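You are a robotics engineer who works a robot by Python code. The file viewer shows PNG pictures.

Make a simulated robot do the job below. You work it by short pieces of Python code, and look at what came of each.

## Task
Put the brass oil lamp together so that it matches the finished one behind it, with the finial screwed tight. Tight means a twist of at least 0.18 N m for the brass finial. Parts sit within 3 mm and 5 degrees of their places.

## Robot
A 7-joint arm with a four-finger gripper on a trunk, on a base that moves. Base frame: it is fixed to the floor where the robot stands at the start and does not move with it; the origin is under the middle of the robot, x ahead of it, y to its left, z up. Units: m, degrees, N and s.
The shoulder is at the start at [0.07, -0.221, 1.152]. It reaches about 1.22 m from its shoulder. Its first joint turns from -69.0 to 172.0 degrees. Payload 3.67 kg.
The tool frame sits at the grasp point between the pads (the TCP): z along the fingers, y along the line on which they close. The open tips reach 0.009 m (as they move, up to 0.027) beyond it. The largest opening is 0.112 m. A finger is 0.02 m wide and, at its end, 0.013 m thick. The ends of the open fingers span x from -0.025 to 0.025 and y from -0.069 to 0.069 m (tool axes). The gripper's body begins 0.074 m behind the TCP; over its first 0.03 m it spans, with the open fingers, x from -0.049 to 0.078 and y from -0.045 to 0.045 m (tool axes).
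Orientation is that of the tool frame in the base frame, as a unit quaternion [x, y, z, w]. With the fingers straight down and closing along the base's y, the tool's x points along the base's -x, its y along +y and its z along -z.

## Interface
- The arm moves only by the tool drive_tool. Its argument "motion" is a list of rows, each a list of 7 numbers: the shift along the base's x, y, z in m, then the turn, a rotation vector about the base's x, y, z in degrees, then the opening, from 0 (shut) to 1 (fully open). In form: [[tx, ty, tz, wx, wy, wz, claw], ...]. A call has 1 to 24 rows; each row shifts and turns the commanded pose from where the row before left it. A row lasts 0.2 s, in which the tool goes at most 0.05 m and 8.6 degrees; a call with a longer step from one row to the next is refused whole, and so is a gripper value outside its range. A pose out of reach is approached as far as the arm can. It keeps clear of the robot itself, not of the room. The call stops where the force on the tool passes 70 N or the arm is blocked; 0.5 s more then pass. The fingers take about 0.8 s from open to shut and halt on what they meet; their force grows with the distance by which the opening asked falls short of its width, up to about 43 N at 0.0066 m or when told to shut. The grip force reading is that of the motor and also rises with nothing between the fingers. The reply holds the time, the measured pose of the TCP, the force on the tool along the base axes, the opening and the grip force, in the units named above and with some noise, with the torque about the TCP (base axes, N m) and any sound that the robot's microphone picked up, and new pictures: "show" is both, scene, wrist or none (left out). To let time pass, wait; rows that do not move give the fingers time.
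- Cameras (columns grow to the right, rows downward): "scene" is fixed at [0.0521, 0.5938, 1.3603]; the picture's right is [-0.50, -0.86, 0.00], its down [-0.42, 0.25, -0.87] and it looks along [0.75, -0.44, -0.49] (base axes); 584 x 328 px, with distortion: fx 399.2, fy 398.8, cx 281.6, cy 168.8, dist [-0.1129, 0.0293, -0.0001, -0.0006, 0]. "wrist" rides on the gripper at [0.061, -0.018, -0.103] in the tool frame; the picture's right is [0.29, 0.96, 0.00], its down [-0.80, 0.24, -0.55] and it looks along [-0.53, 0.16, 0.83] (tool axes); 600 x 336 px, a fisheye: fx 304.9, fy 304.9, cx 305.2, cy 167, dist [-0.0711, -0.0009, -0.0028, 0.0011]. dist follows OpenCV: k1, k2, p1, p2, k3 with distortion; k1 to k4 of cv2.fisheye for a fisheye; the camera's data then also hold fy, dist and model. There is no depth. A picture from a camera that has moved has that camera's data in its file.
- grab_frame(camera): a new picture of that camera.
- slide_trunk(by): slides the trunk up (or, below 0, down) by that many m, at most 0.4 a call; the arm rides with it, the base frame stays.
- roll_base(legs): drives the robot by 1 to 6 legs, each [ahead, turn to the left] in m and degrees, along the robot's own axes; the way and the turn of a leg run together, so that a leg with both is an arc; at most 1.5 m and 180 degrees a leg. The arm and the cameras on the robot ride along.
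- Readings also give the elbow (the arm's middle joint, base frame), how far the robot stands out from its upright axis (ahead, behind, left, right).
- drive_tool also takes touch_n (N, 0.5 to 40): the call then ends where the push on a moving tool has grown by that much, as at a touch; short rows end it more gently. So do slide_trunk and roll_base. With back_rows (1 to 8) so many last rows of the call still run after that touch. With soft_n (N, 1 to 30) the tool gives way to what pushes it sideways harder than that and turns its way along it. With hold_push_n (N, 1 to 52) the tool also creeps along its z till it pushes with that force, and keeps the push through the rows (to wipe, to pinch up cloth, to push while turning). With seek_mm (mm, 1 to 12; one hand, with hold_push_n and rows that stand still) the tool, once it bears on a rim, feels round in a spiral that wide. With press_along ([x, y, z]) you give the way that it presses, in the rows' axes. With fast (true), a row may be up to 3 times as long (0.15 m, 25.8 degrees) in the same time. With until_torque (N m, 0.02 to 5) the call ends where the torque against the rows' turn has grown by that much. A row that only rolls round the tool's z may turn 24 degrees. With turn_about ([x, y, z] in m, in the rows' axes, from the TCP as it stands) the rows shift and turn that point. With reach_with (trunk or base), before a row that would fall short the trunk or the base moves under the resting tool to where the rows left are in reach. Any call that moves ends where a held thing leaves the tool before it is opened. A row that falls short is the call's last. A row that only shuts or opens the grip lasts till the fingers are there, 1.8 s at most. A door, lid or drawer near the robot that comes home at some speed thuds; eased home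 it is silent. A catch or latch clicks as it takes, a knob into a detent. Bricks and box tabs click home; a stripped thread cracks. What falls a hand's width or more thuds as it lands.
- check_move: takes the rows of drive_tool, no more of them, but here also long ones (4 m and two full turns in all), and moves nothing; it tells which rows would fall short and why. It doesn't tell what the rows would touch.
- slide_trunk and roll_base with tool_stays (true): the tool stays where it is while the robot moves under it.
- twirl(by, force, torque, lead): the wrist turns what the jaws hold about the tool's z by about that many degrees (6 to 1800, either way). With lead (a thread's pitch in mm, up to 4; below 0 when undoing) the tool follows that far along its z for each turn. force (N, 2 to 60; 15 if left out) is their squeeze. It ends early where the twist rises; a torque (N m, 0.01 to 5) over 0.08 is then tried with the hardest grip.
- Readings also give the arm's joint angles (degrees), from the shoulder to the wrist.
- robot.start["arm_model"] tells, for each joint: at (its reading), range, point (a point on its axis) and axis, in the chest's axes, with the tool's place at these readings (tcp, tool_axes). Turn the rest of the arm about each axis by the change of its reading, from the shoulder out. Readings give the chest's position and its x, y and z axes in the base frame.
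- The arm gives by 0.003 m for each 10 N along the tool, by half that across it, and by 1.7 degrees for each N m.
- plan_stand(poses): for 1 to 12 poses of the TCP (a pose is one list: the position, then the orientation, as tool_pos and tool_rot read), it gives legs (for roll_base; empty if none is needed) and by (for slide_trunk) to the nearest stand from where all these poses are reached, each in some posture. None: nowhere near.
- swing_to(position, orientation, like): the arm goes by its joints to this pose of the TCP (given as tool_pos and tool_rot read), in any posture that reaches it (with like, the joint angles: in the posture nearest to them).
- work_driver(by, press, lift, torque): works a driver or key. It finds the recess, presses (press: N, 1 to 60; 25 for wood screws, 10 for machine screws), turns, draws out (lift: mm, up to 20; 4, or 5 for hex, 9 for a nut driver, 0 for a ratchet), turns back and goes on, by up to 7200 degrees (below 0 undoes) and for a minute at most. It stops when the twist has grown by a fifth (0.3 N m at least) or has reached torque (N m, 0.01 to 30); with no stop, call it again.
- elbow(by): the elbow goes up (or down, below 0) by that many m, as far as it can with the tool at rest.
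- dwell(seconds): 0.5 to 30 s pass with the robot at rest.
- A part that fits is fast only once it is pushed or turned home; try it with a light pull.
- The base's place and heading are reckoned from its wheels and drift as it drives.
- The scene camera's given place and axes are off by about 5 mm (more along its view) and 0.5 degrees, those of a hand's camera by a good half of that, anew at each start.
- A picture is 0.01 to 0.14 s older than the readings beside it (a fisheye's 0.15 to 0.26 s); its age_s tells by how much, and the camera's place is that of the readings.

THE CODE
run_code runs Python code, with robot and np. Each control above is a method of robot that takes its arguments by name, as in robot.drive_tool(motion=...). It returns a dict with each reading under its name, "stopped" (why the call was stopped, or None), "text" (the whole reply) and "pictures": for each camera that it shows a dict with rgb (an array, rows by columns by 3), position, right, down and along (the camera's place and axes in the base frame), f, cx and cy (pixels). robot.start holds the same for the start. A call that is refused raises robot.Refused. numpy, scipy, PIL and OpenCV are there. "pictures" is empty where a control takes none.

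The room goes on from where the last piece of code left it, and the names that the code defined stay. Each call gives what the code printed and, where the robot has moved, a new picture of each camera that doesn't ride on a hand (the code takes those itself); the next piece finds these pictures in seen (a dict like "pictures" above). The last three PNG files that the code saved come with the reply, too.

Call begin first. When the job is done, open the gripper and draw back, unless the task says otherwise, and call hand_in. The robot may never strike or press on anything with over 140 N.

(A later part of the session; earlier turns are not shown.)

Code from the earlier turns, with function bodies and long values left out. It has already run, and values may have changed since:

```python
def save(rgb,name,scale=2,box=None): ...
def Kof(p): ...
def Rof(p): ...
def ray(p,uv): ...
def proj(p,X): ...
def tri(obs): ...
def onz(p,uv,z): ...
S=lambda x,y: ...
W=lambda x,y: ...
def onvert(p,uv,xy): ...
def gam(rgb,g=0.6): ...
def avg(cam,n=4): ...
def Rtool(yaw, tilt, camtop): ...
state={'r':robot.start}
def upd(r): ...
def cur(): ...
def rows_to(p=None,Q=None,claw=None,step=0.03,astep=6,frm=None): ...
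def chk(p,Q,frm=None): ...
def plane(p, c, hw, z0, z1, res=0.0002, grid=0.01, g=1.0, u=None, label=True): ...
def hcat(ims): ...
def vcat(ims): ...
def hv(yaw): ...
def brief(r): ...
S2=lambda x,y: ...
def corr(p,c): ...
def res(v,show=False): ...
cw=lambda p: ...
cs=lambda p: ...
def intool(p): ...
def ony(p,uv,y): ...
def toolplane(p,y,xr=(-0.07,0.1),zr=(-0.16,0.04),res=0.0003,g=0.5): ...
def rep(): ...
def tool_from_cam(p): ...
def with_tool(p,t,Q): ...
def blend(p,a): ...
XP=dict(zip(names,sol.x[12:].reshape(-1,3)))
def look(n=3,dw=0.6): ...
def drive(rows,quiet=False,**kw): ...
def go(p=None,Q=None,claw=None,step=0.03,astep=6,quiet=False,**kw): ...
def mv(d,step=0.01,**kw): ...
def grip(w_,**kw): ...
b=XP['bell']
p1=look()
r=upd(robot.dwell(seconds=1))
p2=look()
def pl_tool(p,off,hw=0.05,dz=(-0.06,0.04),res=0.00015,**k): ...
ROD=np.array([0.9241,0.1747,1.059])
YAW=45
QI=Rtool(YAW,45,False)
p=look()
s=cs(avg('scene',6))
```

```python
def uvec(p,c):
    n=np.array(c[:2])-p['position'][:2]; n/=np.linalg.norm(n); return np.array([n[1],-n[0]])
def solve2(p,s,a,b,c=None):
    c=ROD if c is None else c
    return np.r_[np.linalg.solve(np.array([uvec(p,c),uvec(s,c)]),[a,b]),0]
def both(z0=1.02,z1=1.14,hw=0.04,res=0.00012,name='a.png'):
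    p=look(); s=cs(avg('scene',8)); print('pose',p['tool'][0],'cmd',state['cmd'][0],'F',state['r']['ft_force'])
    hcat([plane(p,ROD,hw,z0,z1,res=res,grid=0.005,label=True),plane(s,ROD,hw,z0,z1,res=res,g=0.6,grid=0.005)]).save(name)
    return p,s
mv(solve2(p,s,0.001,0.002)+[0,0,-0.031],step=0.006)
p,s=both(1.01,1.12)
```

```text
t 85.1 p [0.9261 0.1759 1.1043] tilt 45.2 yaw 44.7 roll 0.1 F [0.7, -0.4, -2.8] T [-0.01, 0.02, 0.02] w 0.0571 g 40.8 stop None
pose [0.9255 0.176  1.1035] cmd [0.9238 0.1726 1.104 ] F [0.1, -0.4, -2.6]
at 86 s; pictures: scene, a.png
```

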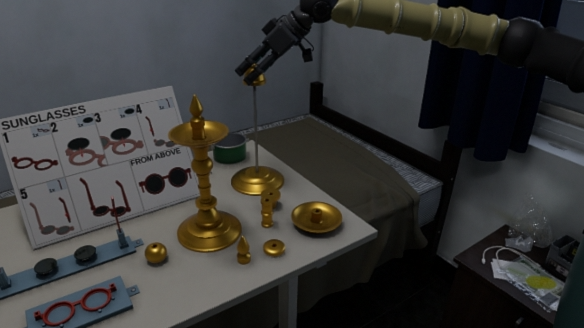

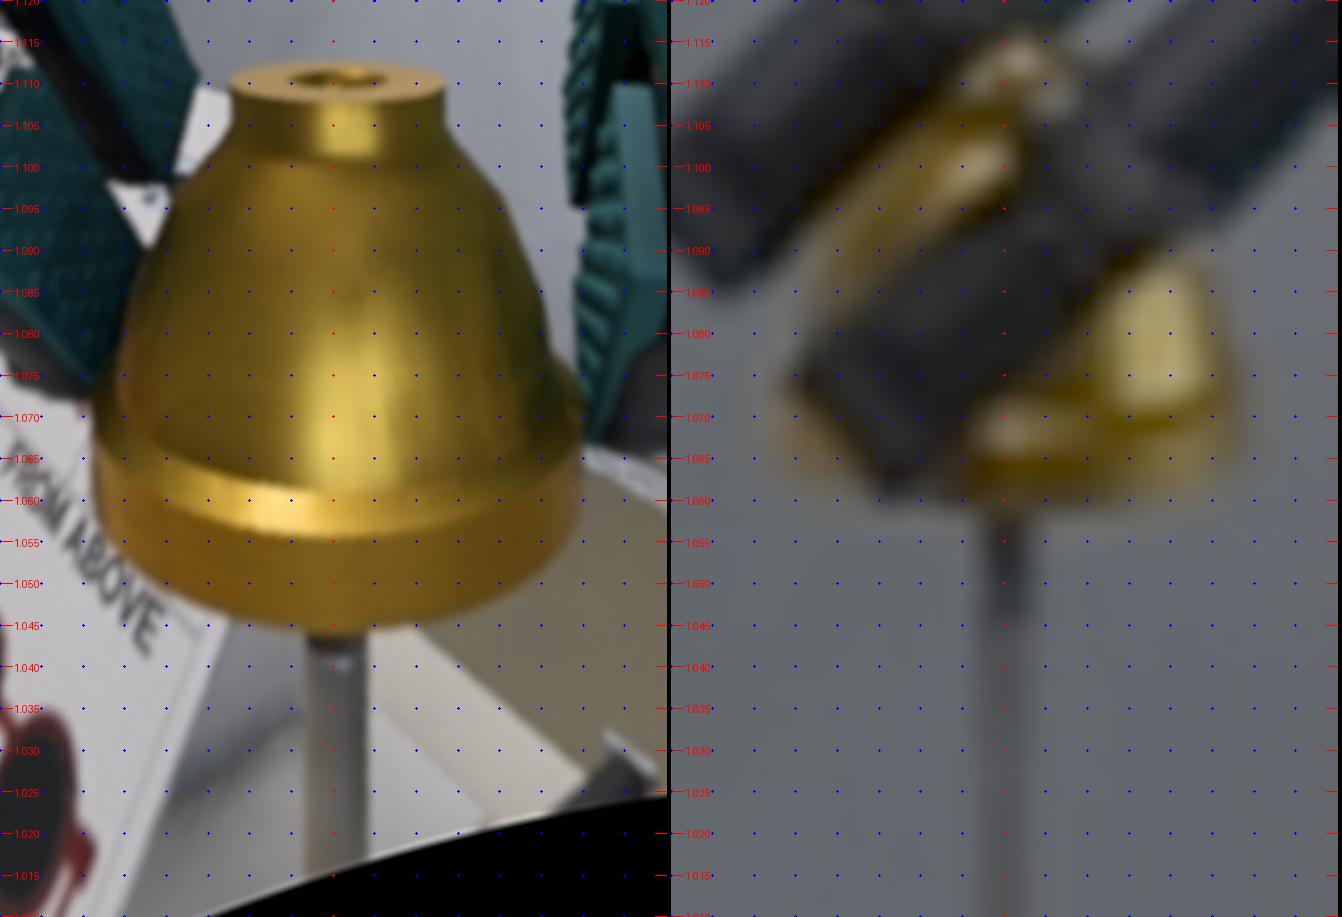

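```python
def down(d,step=0.002,touch=3.0,**kw):
    n=int(np.ceil(d/step-1e-9))
    return drive([[0,0,-d/n,0,0,0,state['claw']]]*n,touch_n=touch,**kw)
r=down(0.024,0.0015)
if not r['stopped']: r=down(0.035,0.0025)
p,s=both(0.97,1.09)
```

```text
t 89.1 p [0.9248 0.1751 1.0799] tilt 45.2 yaw 44.7 roll 0.1 F [-0.6, 1.1, -3.3] T [0.02, -0.04, 0.01] w 0.0571 g 40.9 stop None
t 91.8 p [0.9248 0.176  1.0568] tilt 45.2 yaw 44.7 roll 0.1 F [-0.2, 0.6, -2.9] T [-0.03, 0.01, 0.01] w 0.0571 g 41.1 stop stopped in row 11: the force on the tool changed by as much as was asked; the commanded pose now lies on the row's line, as far along as the tool got
pose [0.9254 0.1757 1.0577] cmd [0.9248 0.176  1.0568] F [1.3, 0.8, -3.5]
at 92 s; pictures: scene, a.png
```

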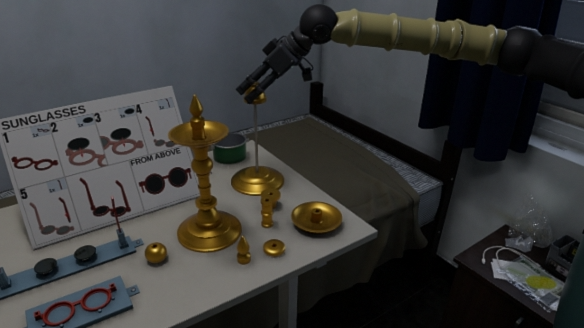

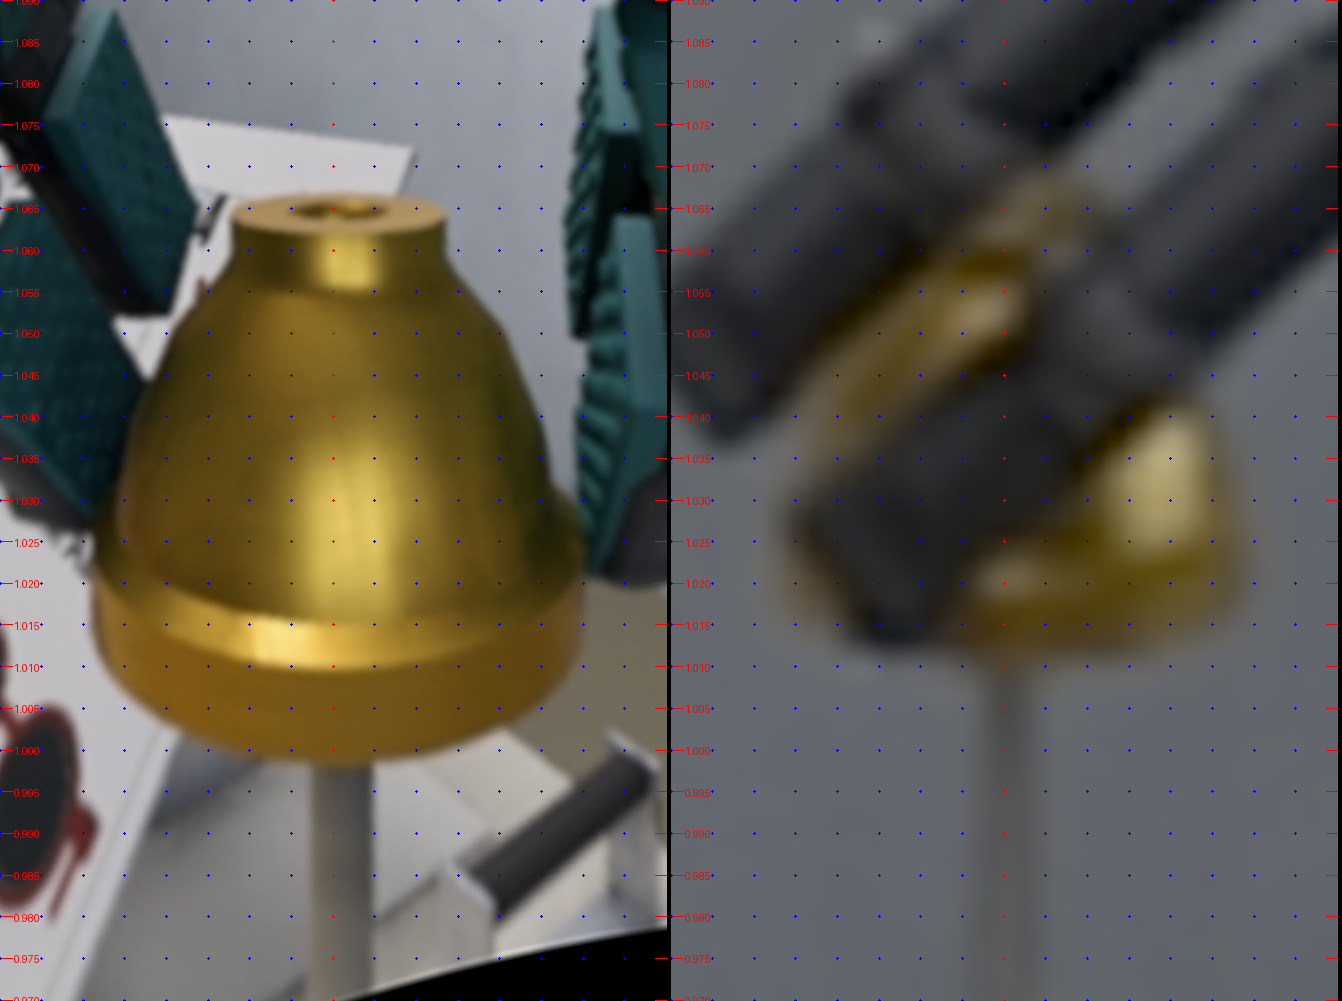

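```python
mv([0.0005,0.0,0],quiet=True)
for i in range(3):
    r=down(0.02,0.002,touch=4)
    r2=upd(robot.dwell(seconds=0.6)); print('   meanF',r2['ft_force'],r2['wrist_torque'])
    if r['stopped']: break
z=cur()[0][2]
p,s=both(z-0.09,z+0.03)
```

```text
t 95.2 p [0.9262 0.1753 1.0384] tilt 45.2 yaw 44.7 roll 0.1 F [0.5, 0.4, -2.7] T [0.0, 0.01, -0.02] w 0.0571 g 41.4 stop None
   meanF [0.7, -0.7, -3.2] [0.0, 0.0, -0.02]
t 98.1 p [0.926  0.1761 1.017 ] tilt 45.1 yaw 44.8 roll 0.1 F [-0.4, -0.8, -2.6] T [0.01, -0.02, -0.02] w 0.0571 g 41.1 stop None
   meanF [-0.4, 0.2, -3.3] [0.01, -0.02, 0.02]
t 101.1 p [0.927  0.1762 0.997 ] tilt 45.1 yaw 44.8 roll 0.1 F [-0.1, 0.4, -3.3] T [0.0, 0.02, -0.01] w 0.0571 g 40.7 stop None
   meanF [0.4, -0.7, -2.3] [0.02, 0.01, -0.02]
pose [0.9265 0.1761 0.9973] cmd [0.9253 0.176  0.9968] F [-0.3, 0.5, -3.3]
at 102 s; pictures: scene, a.png
```

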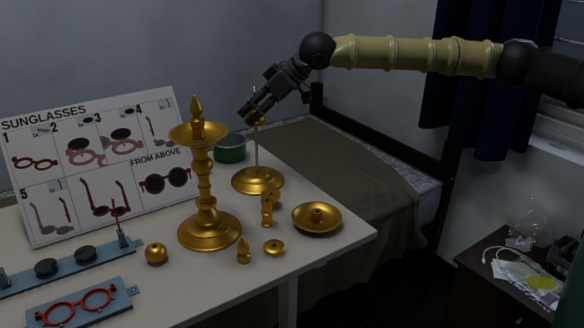

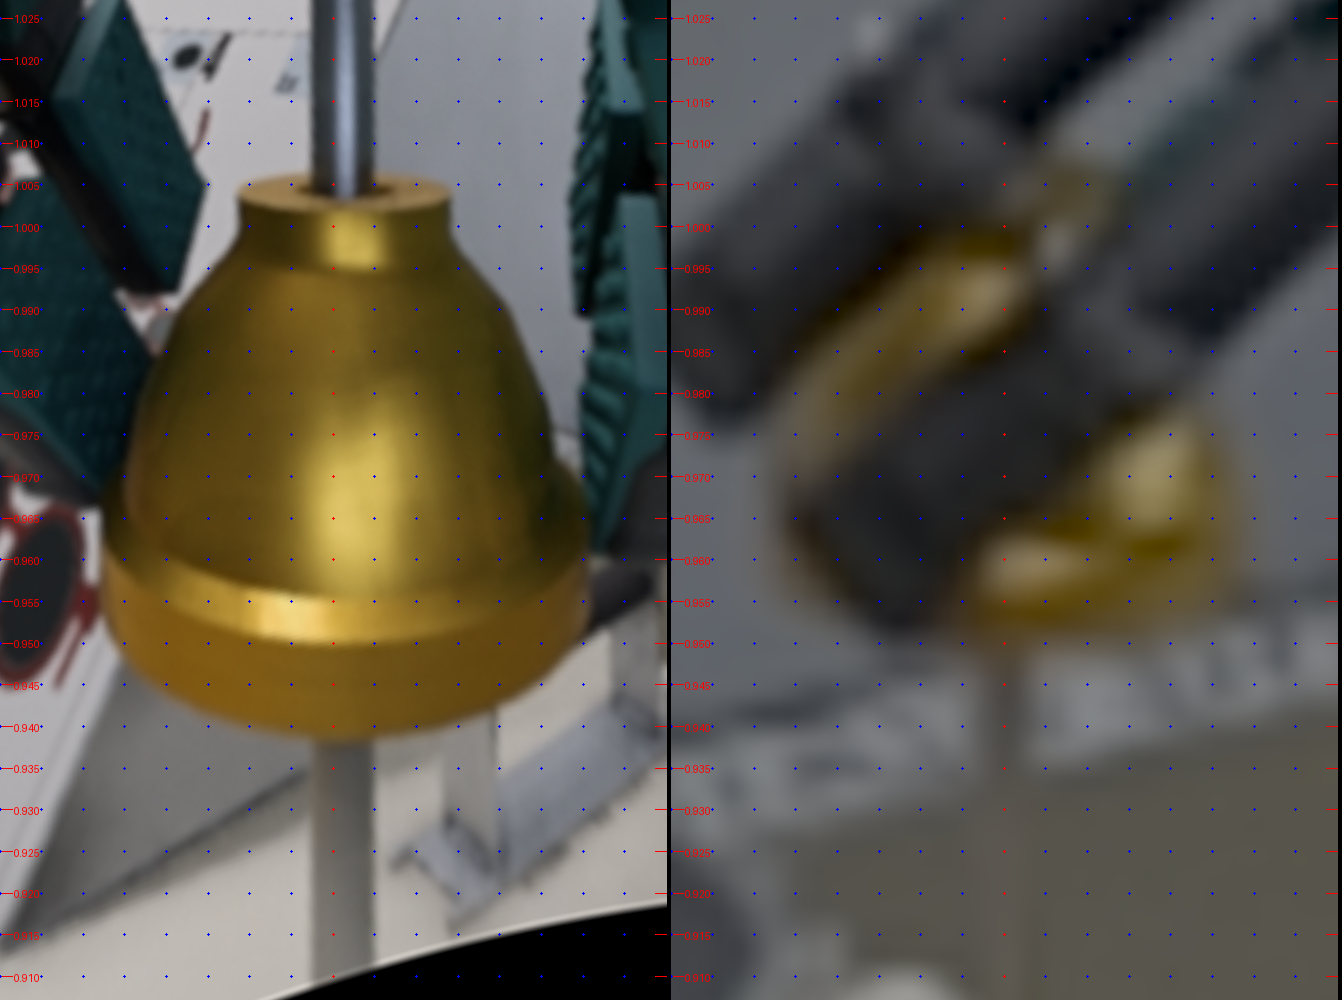

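```python
def slide(ztarget,seg=0.045,touch=4):
    while state['cmd'][0][2]-ztarget>0.0005:
        r=down(min(seg,state['cmd'][0][2]-ztarget),0.003,touch=touch)
        if r['stopped'] or np.hypot(*r['ft_force'][:2])>3: return False
    return True
if slide(0.855):
    r=down(0.012,0.001,touch=5)
print(state['r']['elbow'])
z=cur()[0][2]
p,s=both(z-0.08,z+0.03)
```

```text
t 105.8 p [0.9255 0.1749 0.9524] tilt 45.1 yaw 44.8 roll 0.1 F [-0.4, 0.8, -2.3] T [-0.01, -0.03, 0.0] w 0.0571 g 40.5 stop None
t 109.1 p [0.9257 0.1758 0.9072] tilt 45.1 yaw 45.0 roll 0.1 F [0.1, -0.3, -2.7] T [0.03, -0.01, -0.01] w 0.0571 g 41.1 stop None
t 110.5 p [0.9253 0.1747 0.8996] tilt 45.2 yaw 45.0 roll 0.1 F [1.1, 1.1, -3.7] T [0.03, -0.06, -0.04] w 0.0571 g 41.1 stop stopped in row 4: the force on the tool changed by as much as was asked; the commanded pose now lies on the row's line, as far along as the tool got
[0.5714, -0.3532, 1.0838]
pose [0.9252 0.1749 0.8998] cmd [0.9253 0.1747 0.8996] F [2.0, 1.5, -2.2]
at 111 s; pictures: scene, a.png
```

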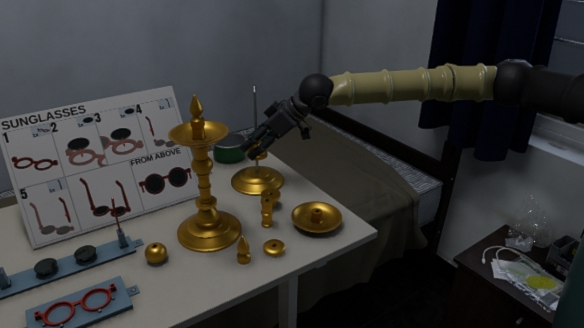

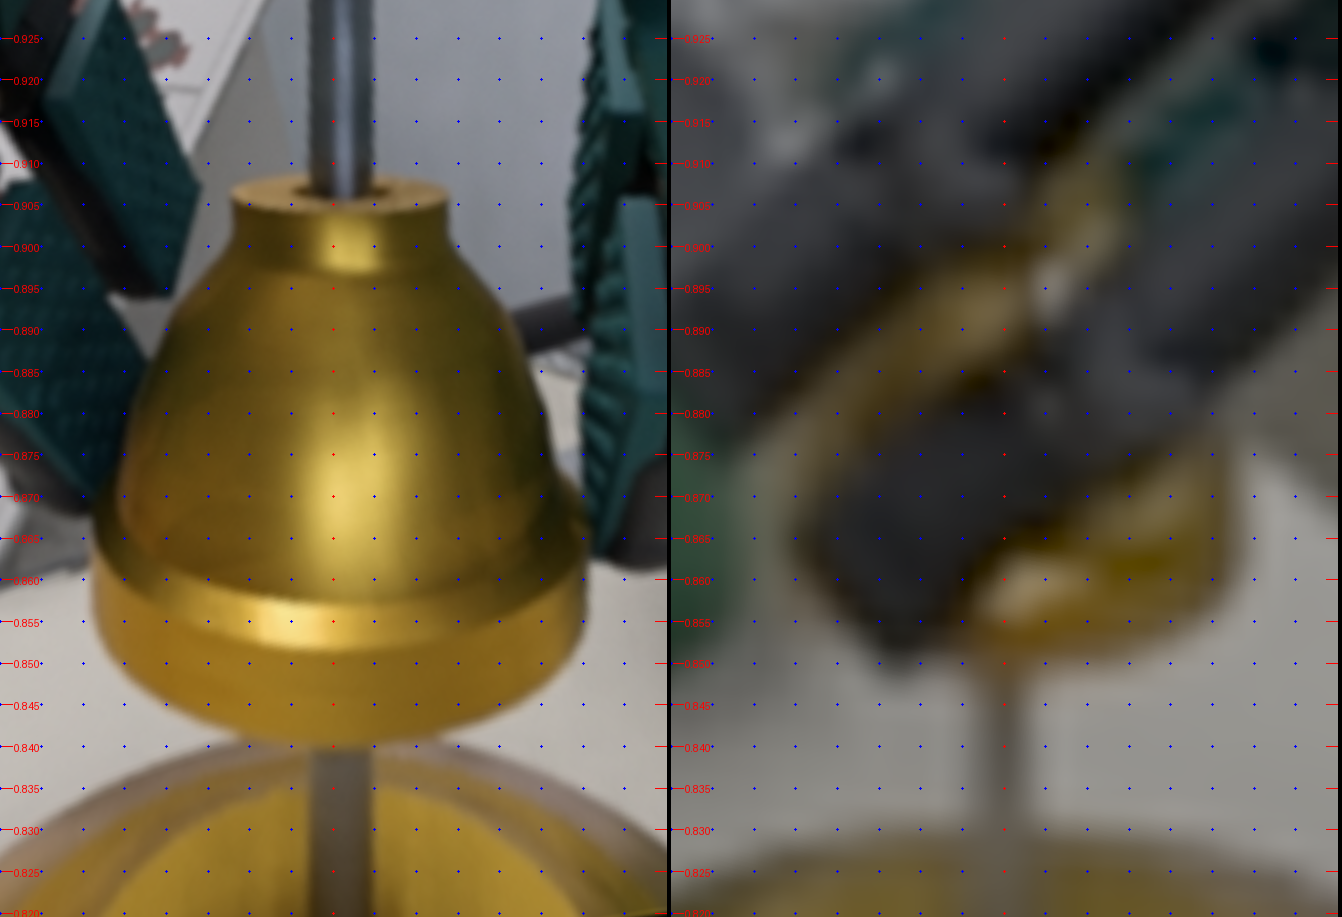

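```python
def meanF(s=0.8):
    r=upd(robot.dwell(seconds=s)); return np.array(r['ft_force'])
def slide(ztarget,W0,seg=0.03,touch=4.5):
    for it in range(25):
        left=state['cmd'][0][2]-ztarget
        if left<0.0006: return True
        r=down(min(seg,left),0.003,touch=touch,quiet=True)
        F=meanF(); print('z %.4f'%cur()[0][2],'F',F,'stop' if r['stopped'] else '')
        if F[2]+W0>3: return False
        n=np.hypot(*F[:2])
        if n>1.2: mv(np.r_[F[:2]/n*min(0.0007,0.0003*n),0],quiet=True)
    return False
mv([0.0006,0.0005,0],quiet=True)
if slide(0.854,2.9):
    r=down(0.012,0.001,touch=5); print(meanF())
z=cur()[0][2]
p,s=both(z-0.08,z+0.03)
```

```text
z 0.8701 F [ 0.3  0.6 -3.6] 
z 0.8552 F [-0.1 -0.3 -2.6] 
t 120.2 p [0.9259 0.1759 0.8488] tilt 45.1 yaw 45.0 roll 0.0 F [-1.5, 0.1, -1.9] T [-0.06, -0.04, -0.03] w 0.0571 g 41.0 stop stopped in row 11: the force on the tool changed by as much as was asked; the commanded pose now lies on the row's line, as far along as the tool got
[-2.1  0.5 -3.3]
pose [0.9264 0.1765 0.8481] cmd [0.9259 0.1759 0.8488] F [-1.3, 0.6, -3.3]
at 122 s; pictures: scene, a.png
```

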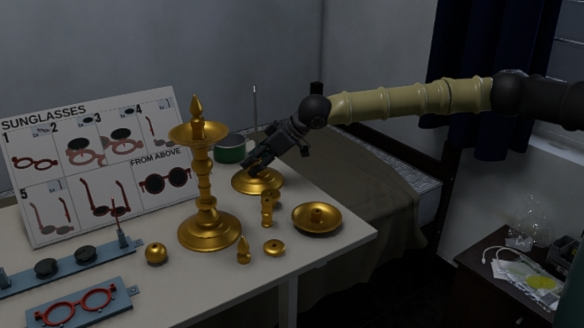

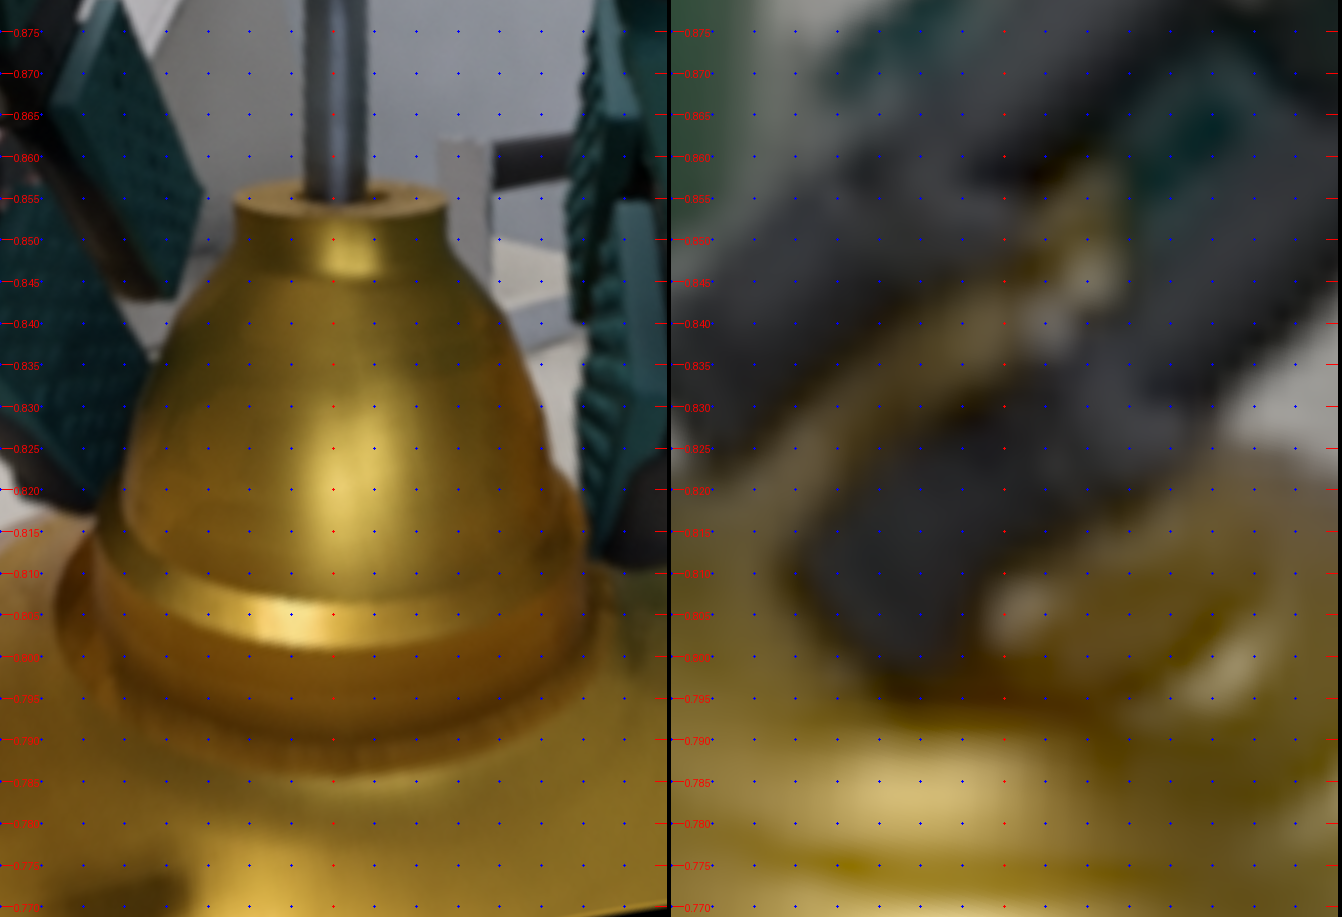

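```python
mv([-0.0004,0.0001,-0.0005],quiet=True); print(meanF())
grip(0.058); grip(0.076)
mv(-0.075*hv(YAW)+[0,0,0.075],step=0.01)
p=look(); ia=plane(p,ROD,0.06,0.79,0.90,res=0.0002)
d=XP['disc']
go([0.66,0.20,0.96],Rtool(10,45,False),step=0.025)
go([d[0]-0.03,d[1],0.91],Rtool(0,45,False),claw=0.06/0.112,step=0.02)
p=look(); print(p['tool'][0],state['cmd'][0])
save(p['rgb'],'b.png',2); ia.save('a.png')
```

```text
[-0.1 -0.3  1.4]
t 123.7 p [0.9261 0.1754 0.8475] tilt 45.1 yaw 44.9 roll 0.1 F [0.4, 0.2, -0.1] T [-0.01, 0.02, 0.0] w 0.0582 g 0.0 stop None
t 124.3 p [0.9262 0.1752 0.8472] tilt 45.1 yaw 44.9 roll 0.1 F [-0.3, 0.3, 0.5] T [0.01, -0.01, -0.03] w 0.0761 g 0.4 stop None
t 127.0 p [0.873  0.123  0.9208] tilt 45.1 yaw 44.9 roll 0.1 F [0.1, -0.1, 0.5] T [0.02, -0.01, -0.01] w 0.0761 g 0.1 stop None
t 130.7 p [0.6614 0.2016 0.9582] tilt 44.7 yaw 9.9 roll 0.0 F [1.0, 1.5, 1.0] T [0.02, 0.01, 0.0] w 0.0761 g 0.0 stop None
t 132.3 p [0.6155 0.2769 0.9093] tilt 45.0 yaw -0.2 roll -0.2 F [-0.2, -0.7, 0.0] T [0.0, 0.03, -0.02] w 0.06 g 0.1 stop None
[0.6148 0.2773 0.9094] [0.615 0.276 0.91 ]
at 133 s; pictures: scene, b.png, a.png
```

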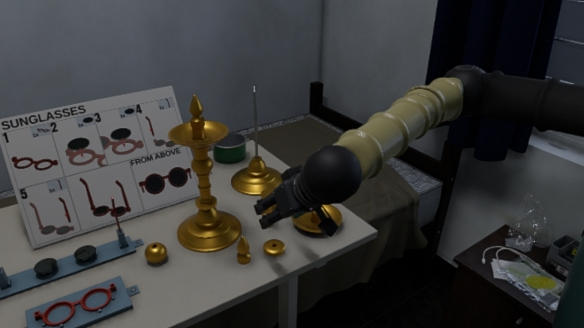

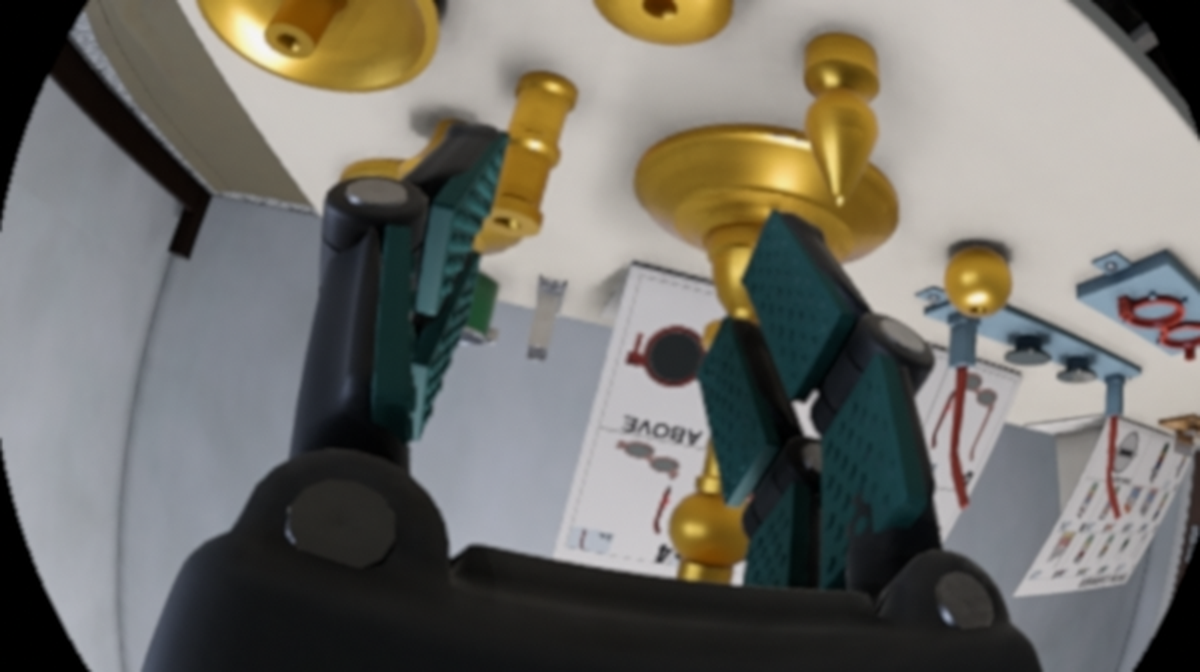

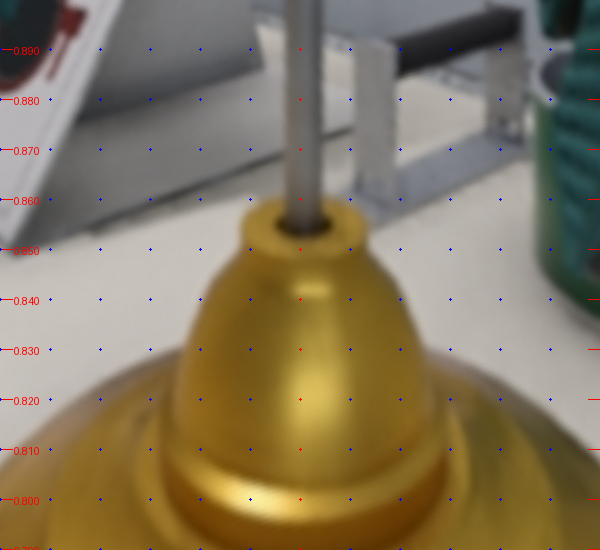

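```python
go([d[0],d[1]-0.0005,0.845],claw=0.058/0.112,step=0.008)
p=look(); print(p['tool'][0],state['cmd'][0])
plane(p,d,0.08,0.75,0.87,res=0.00015).save('a.png')
```

```text
t 135.2 p [0.6446 0.2761 0.8431] tilt 44.8 yaw -0.0 roll -0.1 F [-0.6, -0.1, -0.1] T [0.0, 0.0, 0.01] w 0.0584 g 0.0 stop None
[0.6439 0.2764 0.8435] [0.645  0.2755 0.845 ]
at 136 s; pictures: scene, a.png
```

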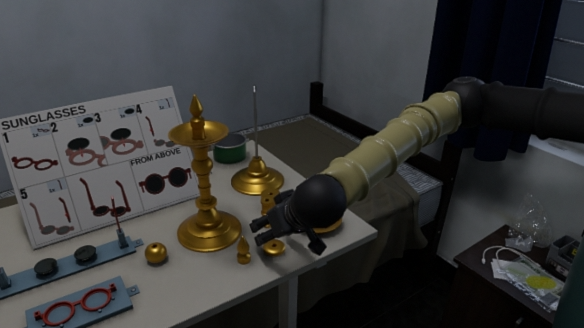

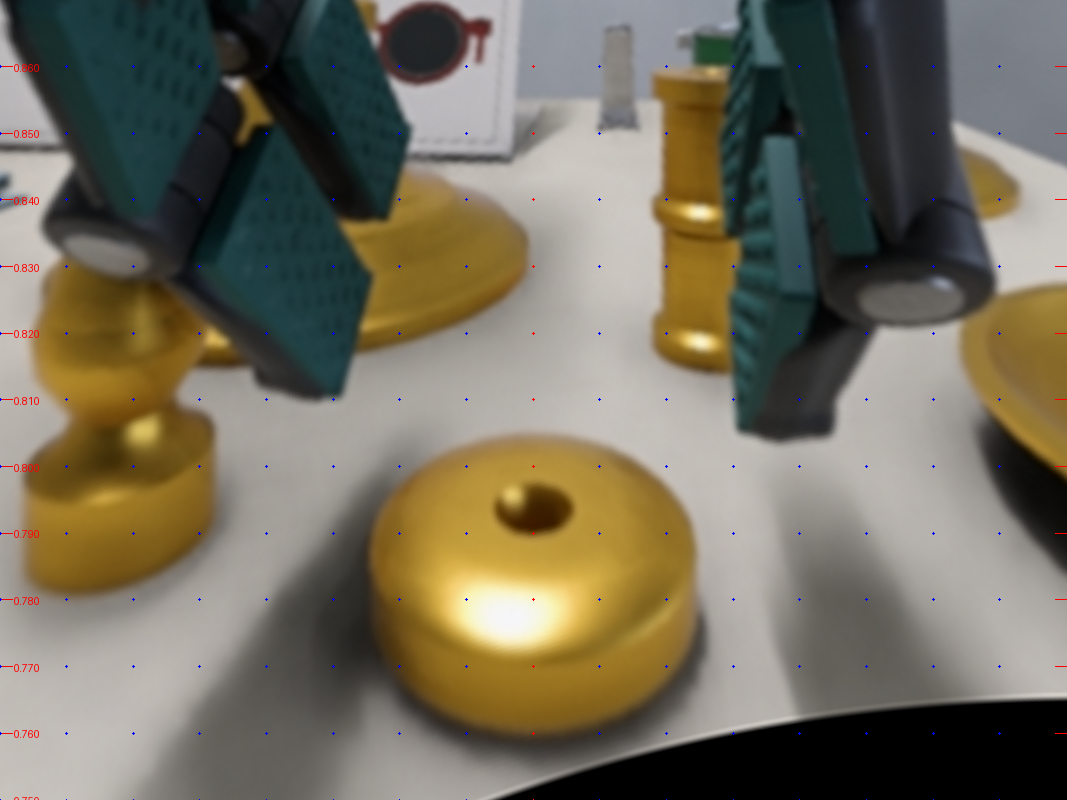

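```python
mv([0.001,0,-0.022],step=0.005)
r=down(0.012,0.001,touch=3.5)
mv([0,0,0.0017]); p=look(); print(p['tool'][0])
grip(0.051); grip(0.045); grip(0.0)
p1=look(); brief(state['r']); print(p1['tool'][0])
mv([0,0,0.03],step=0.005)
print(meanF(1))
p2=look()
hcat([pl_tool(p1,[0,0],dz=(-0.07,0.02)),pl_tool(p2,[0,0],dz=(-0.07,0.02))]).save('a.png')
```

```text
t 137.7 p [0.6466 0.2753 0.8217] tilt 44.9 yaw -0.1 roll -0.1 F [0.7, -0.2, 0.4] T [0.02, 0.01, 0.0] w 0.0584 g 0.1 stop None
t 140.0 p [0.6471 0.2756 0.8156] tilt 44.9 yaw -0.0 roll 0.0 F [0.4, 0.3, 1.3] T [0.03, -0.02, -0.02] w 0.0584 g 0.1 stop stopped in row 9: the force on the tool changed by as much as was asked; the commanded pose now lies on the row's line, as far along as the tool got
t 140.6 p [0.6469 0.2752 0.8171] tilt 44.9 yaw -0.0 roll 0.0 F [-0.2, 0.7, 0.7] T [0.02, 0.0, -0.03] w 0.0584 g 0.1 stop None
[0.647  0.2754 0.8171]
t 141.7 p [0.6471 0.2751 0.817 ] tilt 44.8 yaw -0.0 roll 0.0 F [-0.6, -0.6, -1.1] T [0.01, 0.03, 0.02] w 0.0512 g 0.3 stop None
t 142.6 p [0.6479 0.2751 0.8165] tilt 44.8 yaw -0.1 roll -0.1 F [-0.4, -0.1, 1.1] T [-0.03, -0.02, 0.0] w 0.048 g 16.6 stop None
t 143.2 p [0.6478 0.2751 0.8165] tilt 44.8 yaw -0.1 roll -0.1 F [-1.0, 0.2, 0.4] T [0.01, 0.01, 0.0] w 0.048 g 41.3 stop None
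t 143.8 p [0.6478 0.2751 0.8165] tilt 44.8 yaw -0.1 roll -0.1 F [-0.3, 0.3, 0.9] T [-0.01, 0.03, 0.02] w 0.048 g 40.9 stop None
[0.6468 0.2754 0.8185]
t 145.5 p [0.6472 0.2744 0.8482] tilt 44.8 yaw -0.1 roll -0.1 F [0.6, 0.5, -2.4] T [0.0, -0.01, 0.02] w 0.048 g 41.4 stop None
[ 0.   0.2 -1.8]
at 147 s; pictures: scene, a.png
```

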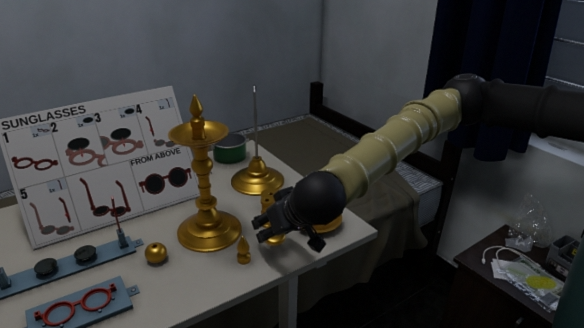

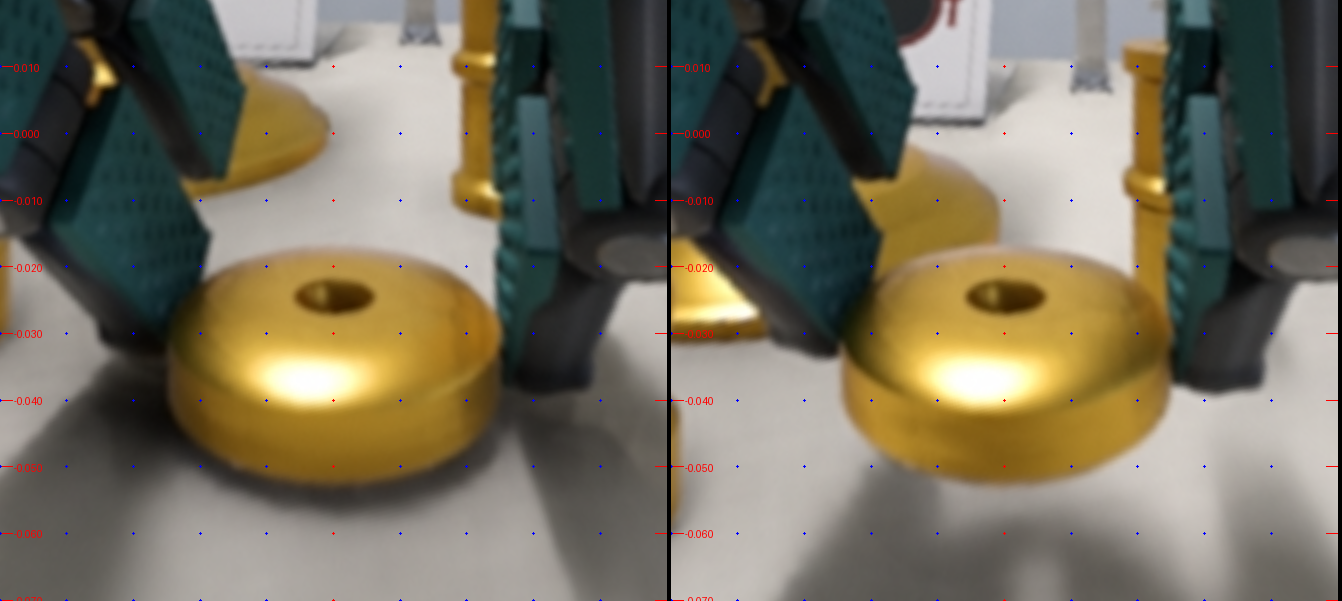

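```python
def to_rod(fwd,zlow,zhigh=1.14):
    go([0.76,0.13,zhigh],Rtool(30,45,False),step=0.025,quiet=True)
    T=np.array([0.9243,0.1735,zhigh])+fwd*hv(YAW)
    go(T,QI,step=0.02,quiet=True)
    go([T[0],T[1],zlow],step=0.006)
go([0.63,0.25,0.97],Rtool(5,45,False),step=0.02)
go([0.65,0.17,1.08],Rtool(15,45,False),step=0.025)
to_rod(0.0015,1.108)
p,s=both(1.02,1.12)
```

```text
t 149.0 p [0.6305 0.2503 0.9703] tilt 45.2 yaw 4.8 roll -0.0 F [0.4, -0.5, -2.0] T [-0.07, 0.01, -0.03] w 0.048 g 41.0 stop None
t 150.7 p [0.6513 0.1708 1.0811] tilt 45.1 yaw 15.0 roll 0.1 F [0.2, 0.1, -1.3] T [0.0, -0.02, 0.01] w 0.048 g 40.9 stop None
t 156.3 p [0.9257 0.1741 1.1074] tilt 44.8 yaw 45.0 roll 0.3 F [-0.6, 0.3, -1.8] T [-0.01, -0.01, 0.01] w 0.048 g 41.2 stop None
pose [0.925  0.1743 1.1077] cmd [0.9254 0.1746 1.108 ] F [0.6, -0.9, -2.1]
at 157 s; pictures: scene, a.png
```

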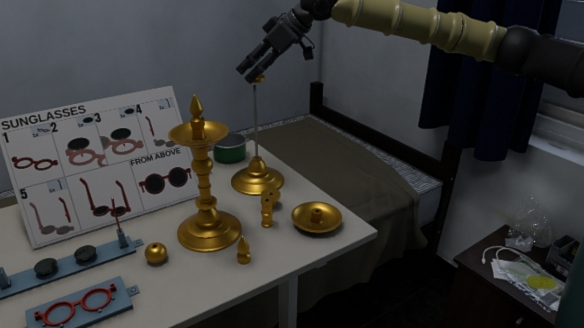

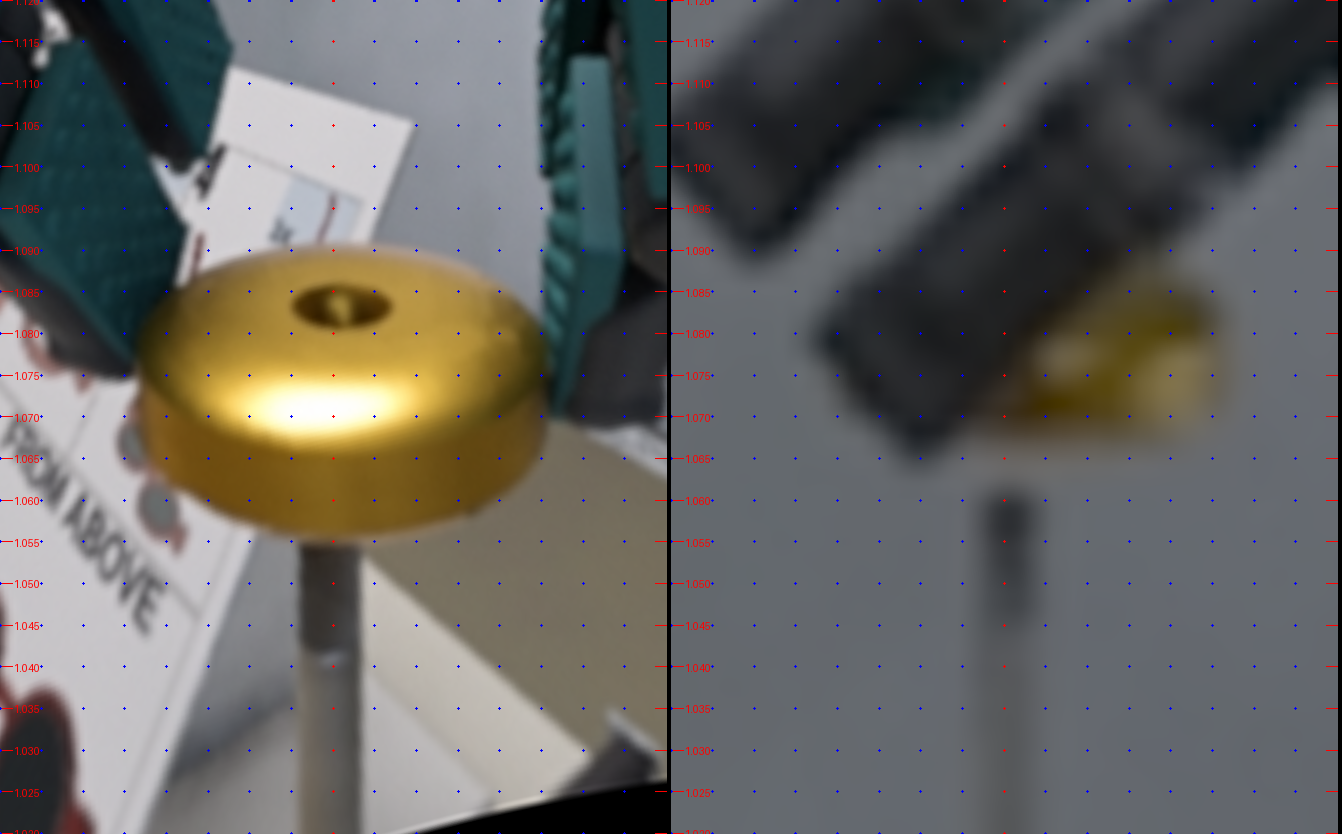

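```python
mv(solve2(p,s,-0.0014,-0.002)+[0,0,-0.006],step=0.003)
p,s=both(1.02,1.11)
```

```text
t 157.9 p [0.9253 0.1766 1.1017] tilt 44.8 yaw 45.0 roll 0.3 F [-0.3, 0.2, -1.8] T [0.01, 0.0, 0.03] w 0.048 g 40.8 stop None
pose [0.9254 0.1761 1.1021] cmd [0.9252 0.1768 1.102 ] F [0.0, 0.1, -1.7]
at 158 s; pictures: scene, a.png
```

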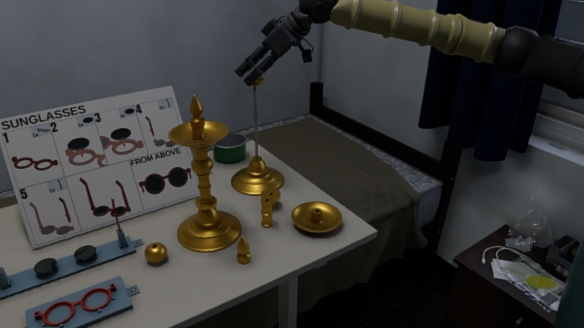

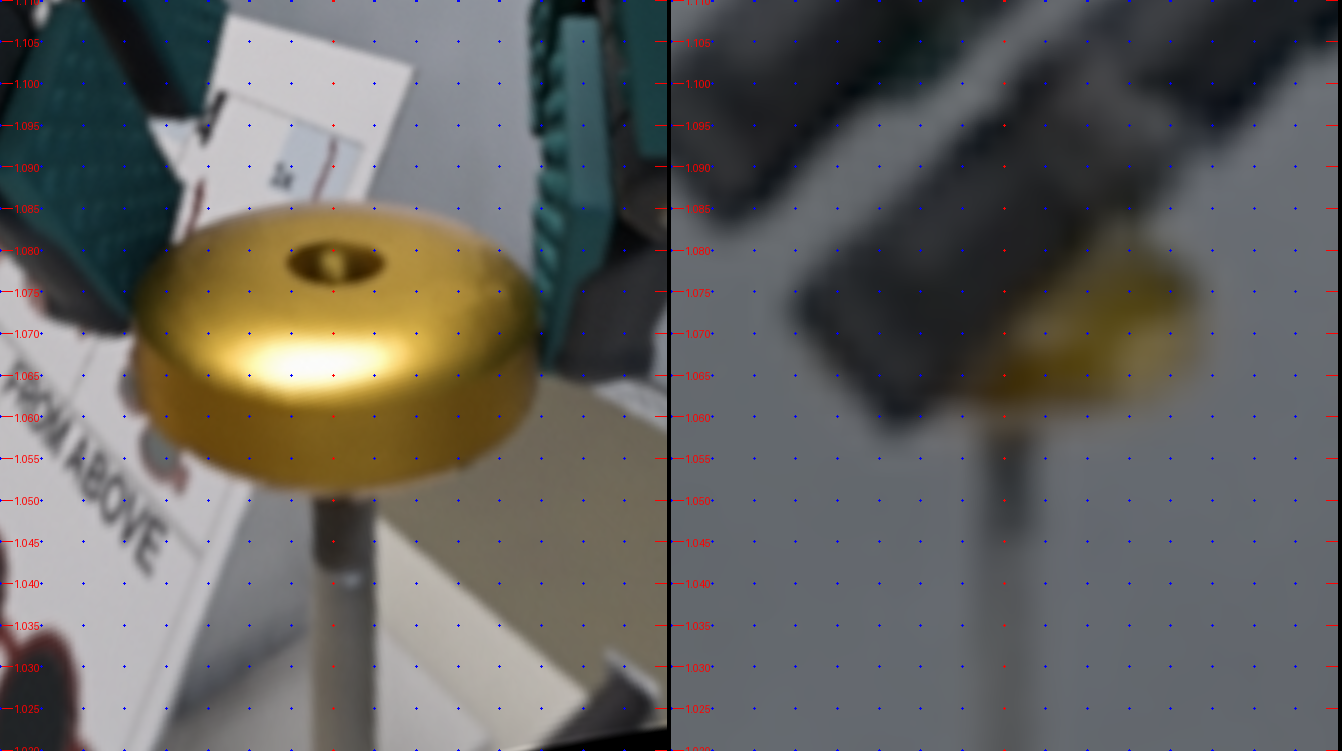

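```python
mv(solve2(p,s,0.0007,0.0003),quiet=True)
r=down(0.03,0.0015,touch=3.5)
z=cur()[0][2]
p,s=both(z-0.08,z+0.01)
```

```text
t 163.3 p [0.9254 0.176  1.0719] tilt 44.9 yaw 44.9 roll 0.3 F [0.3, -0.4, -1.7] T [0.01, -0.03, 0.01] w 0.048 g 41.4 stop None
pose [0.9251 0.1761 1.072 ] cmd [0.9257 0.1763 1.072 ] F [-0.2, 0.3, -2.1]
at 164 s; pictures: scene, a.png
```

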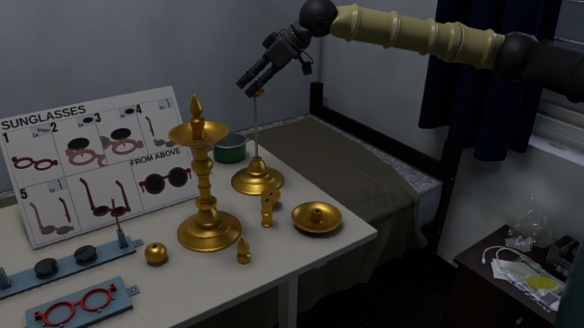

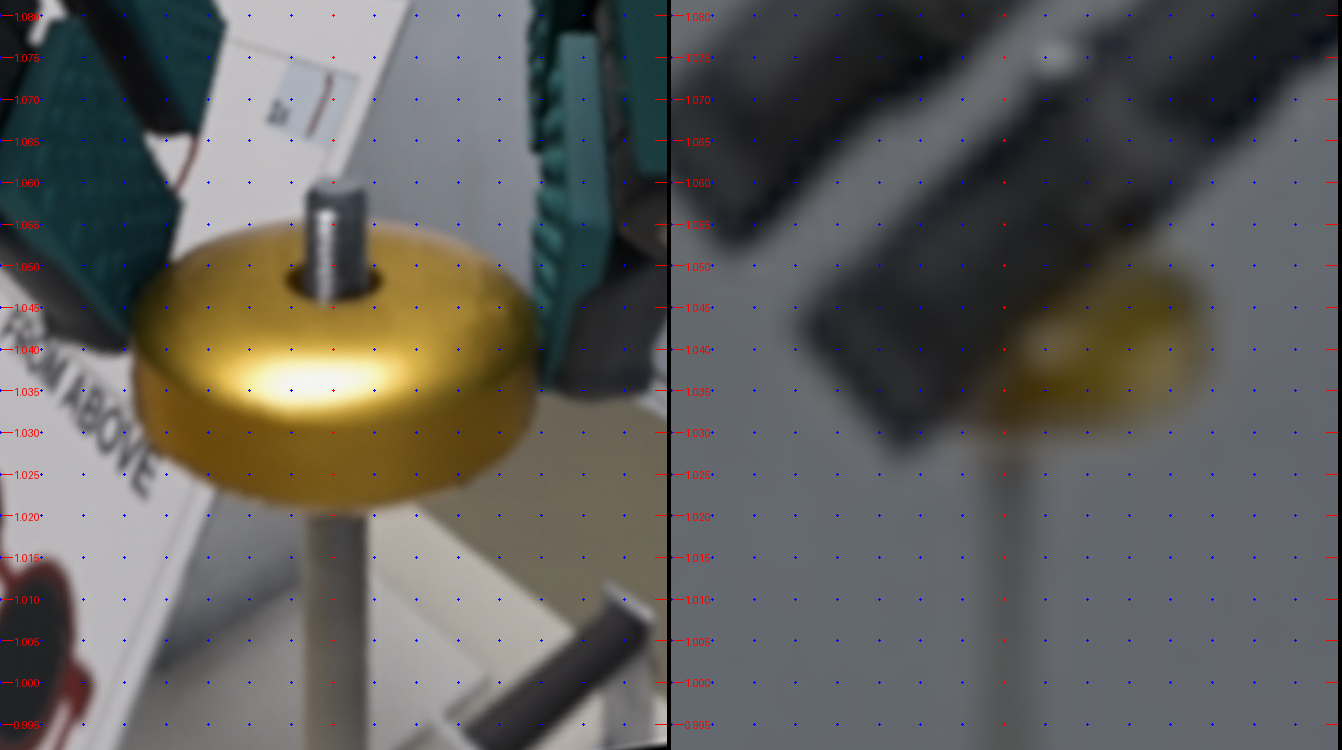

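```python
mv(0.0004*hv(45),quiet=True)
if slide(0.898,1.9):
    r=down(0.012,0.001,touch=5); print(meanF())
z=cur()[0][2]
p,s=both(z-0.08,z+0.01)
```

```text
z 1.0427 F [-1.9 -0.4 -1.8] 
z 1.0121 F [-0.3  0.  -1.5] 
z 0.9806 F [ 0.7  0.3 -1.5] 
z 0.9514 F [ 1.1 -0.6 -2.6] 
z 0.9224 F [-0.2  1.4 -1.2] 
z 0.8980 F [-1.   0.  -1.7] 
t 187.2 p [0.9261 0.1756 0.8936] tilt 44.9 yaw 45.0 roll 0.1 F [-0.3, 0.4, 0.6] T [0.02, -0.01, 0.0] w 0.048 g 41.0 stop stopped in row 10: the force on the tool changed by as much as was asked; the commanded pose now lies on the row's line, as far along as the tool got
[-0.1  0.9  2.5]
pose [0.926  0.1767 0.8932] cmd [0.9261 0.1756 0.8936] F [-0.6, 0.9, 1.0]
at 189 s; pictures: scene, a.png
```

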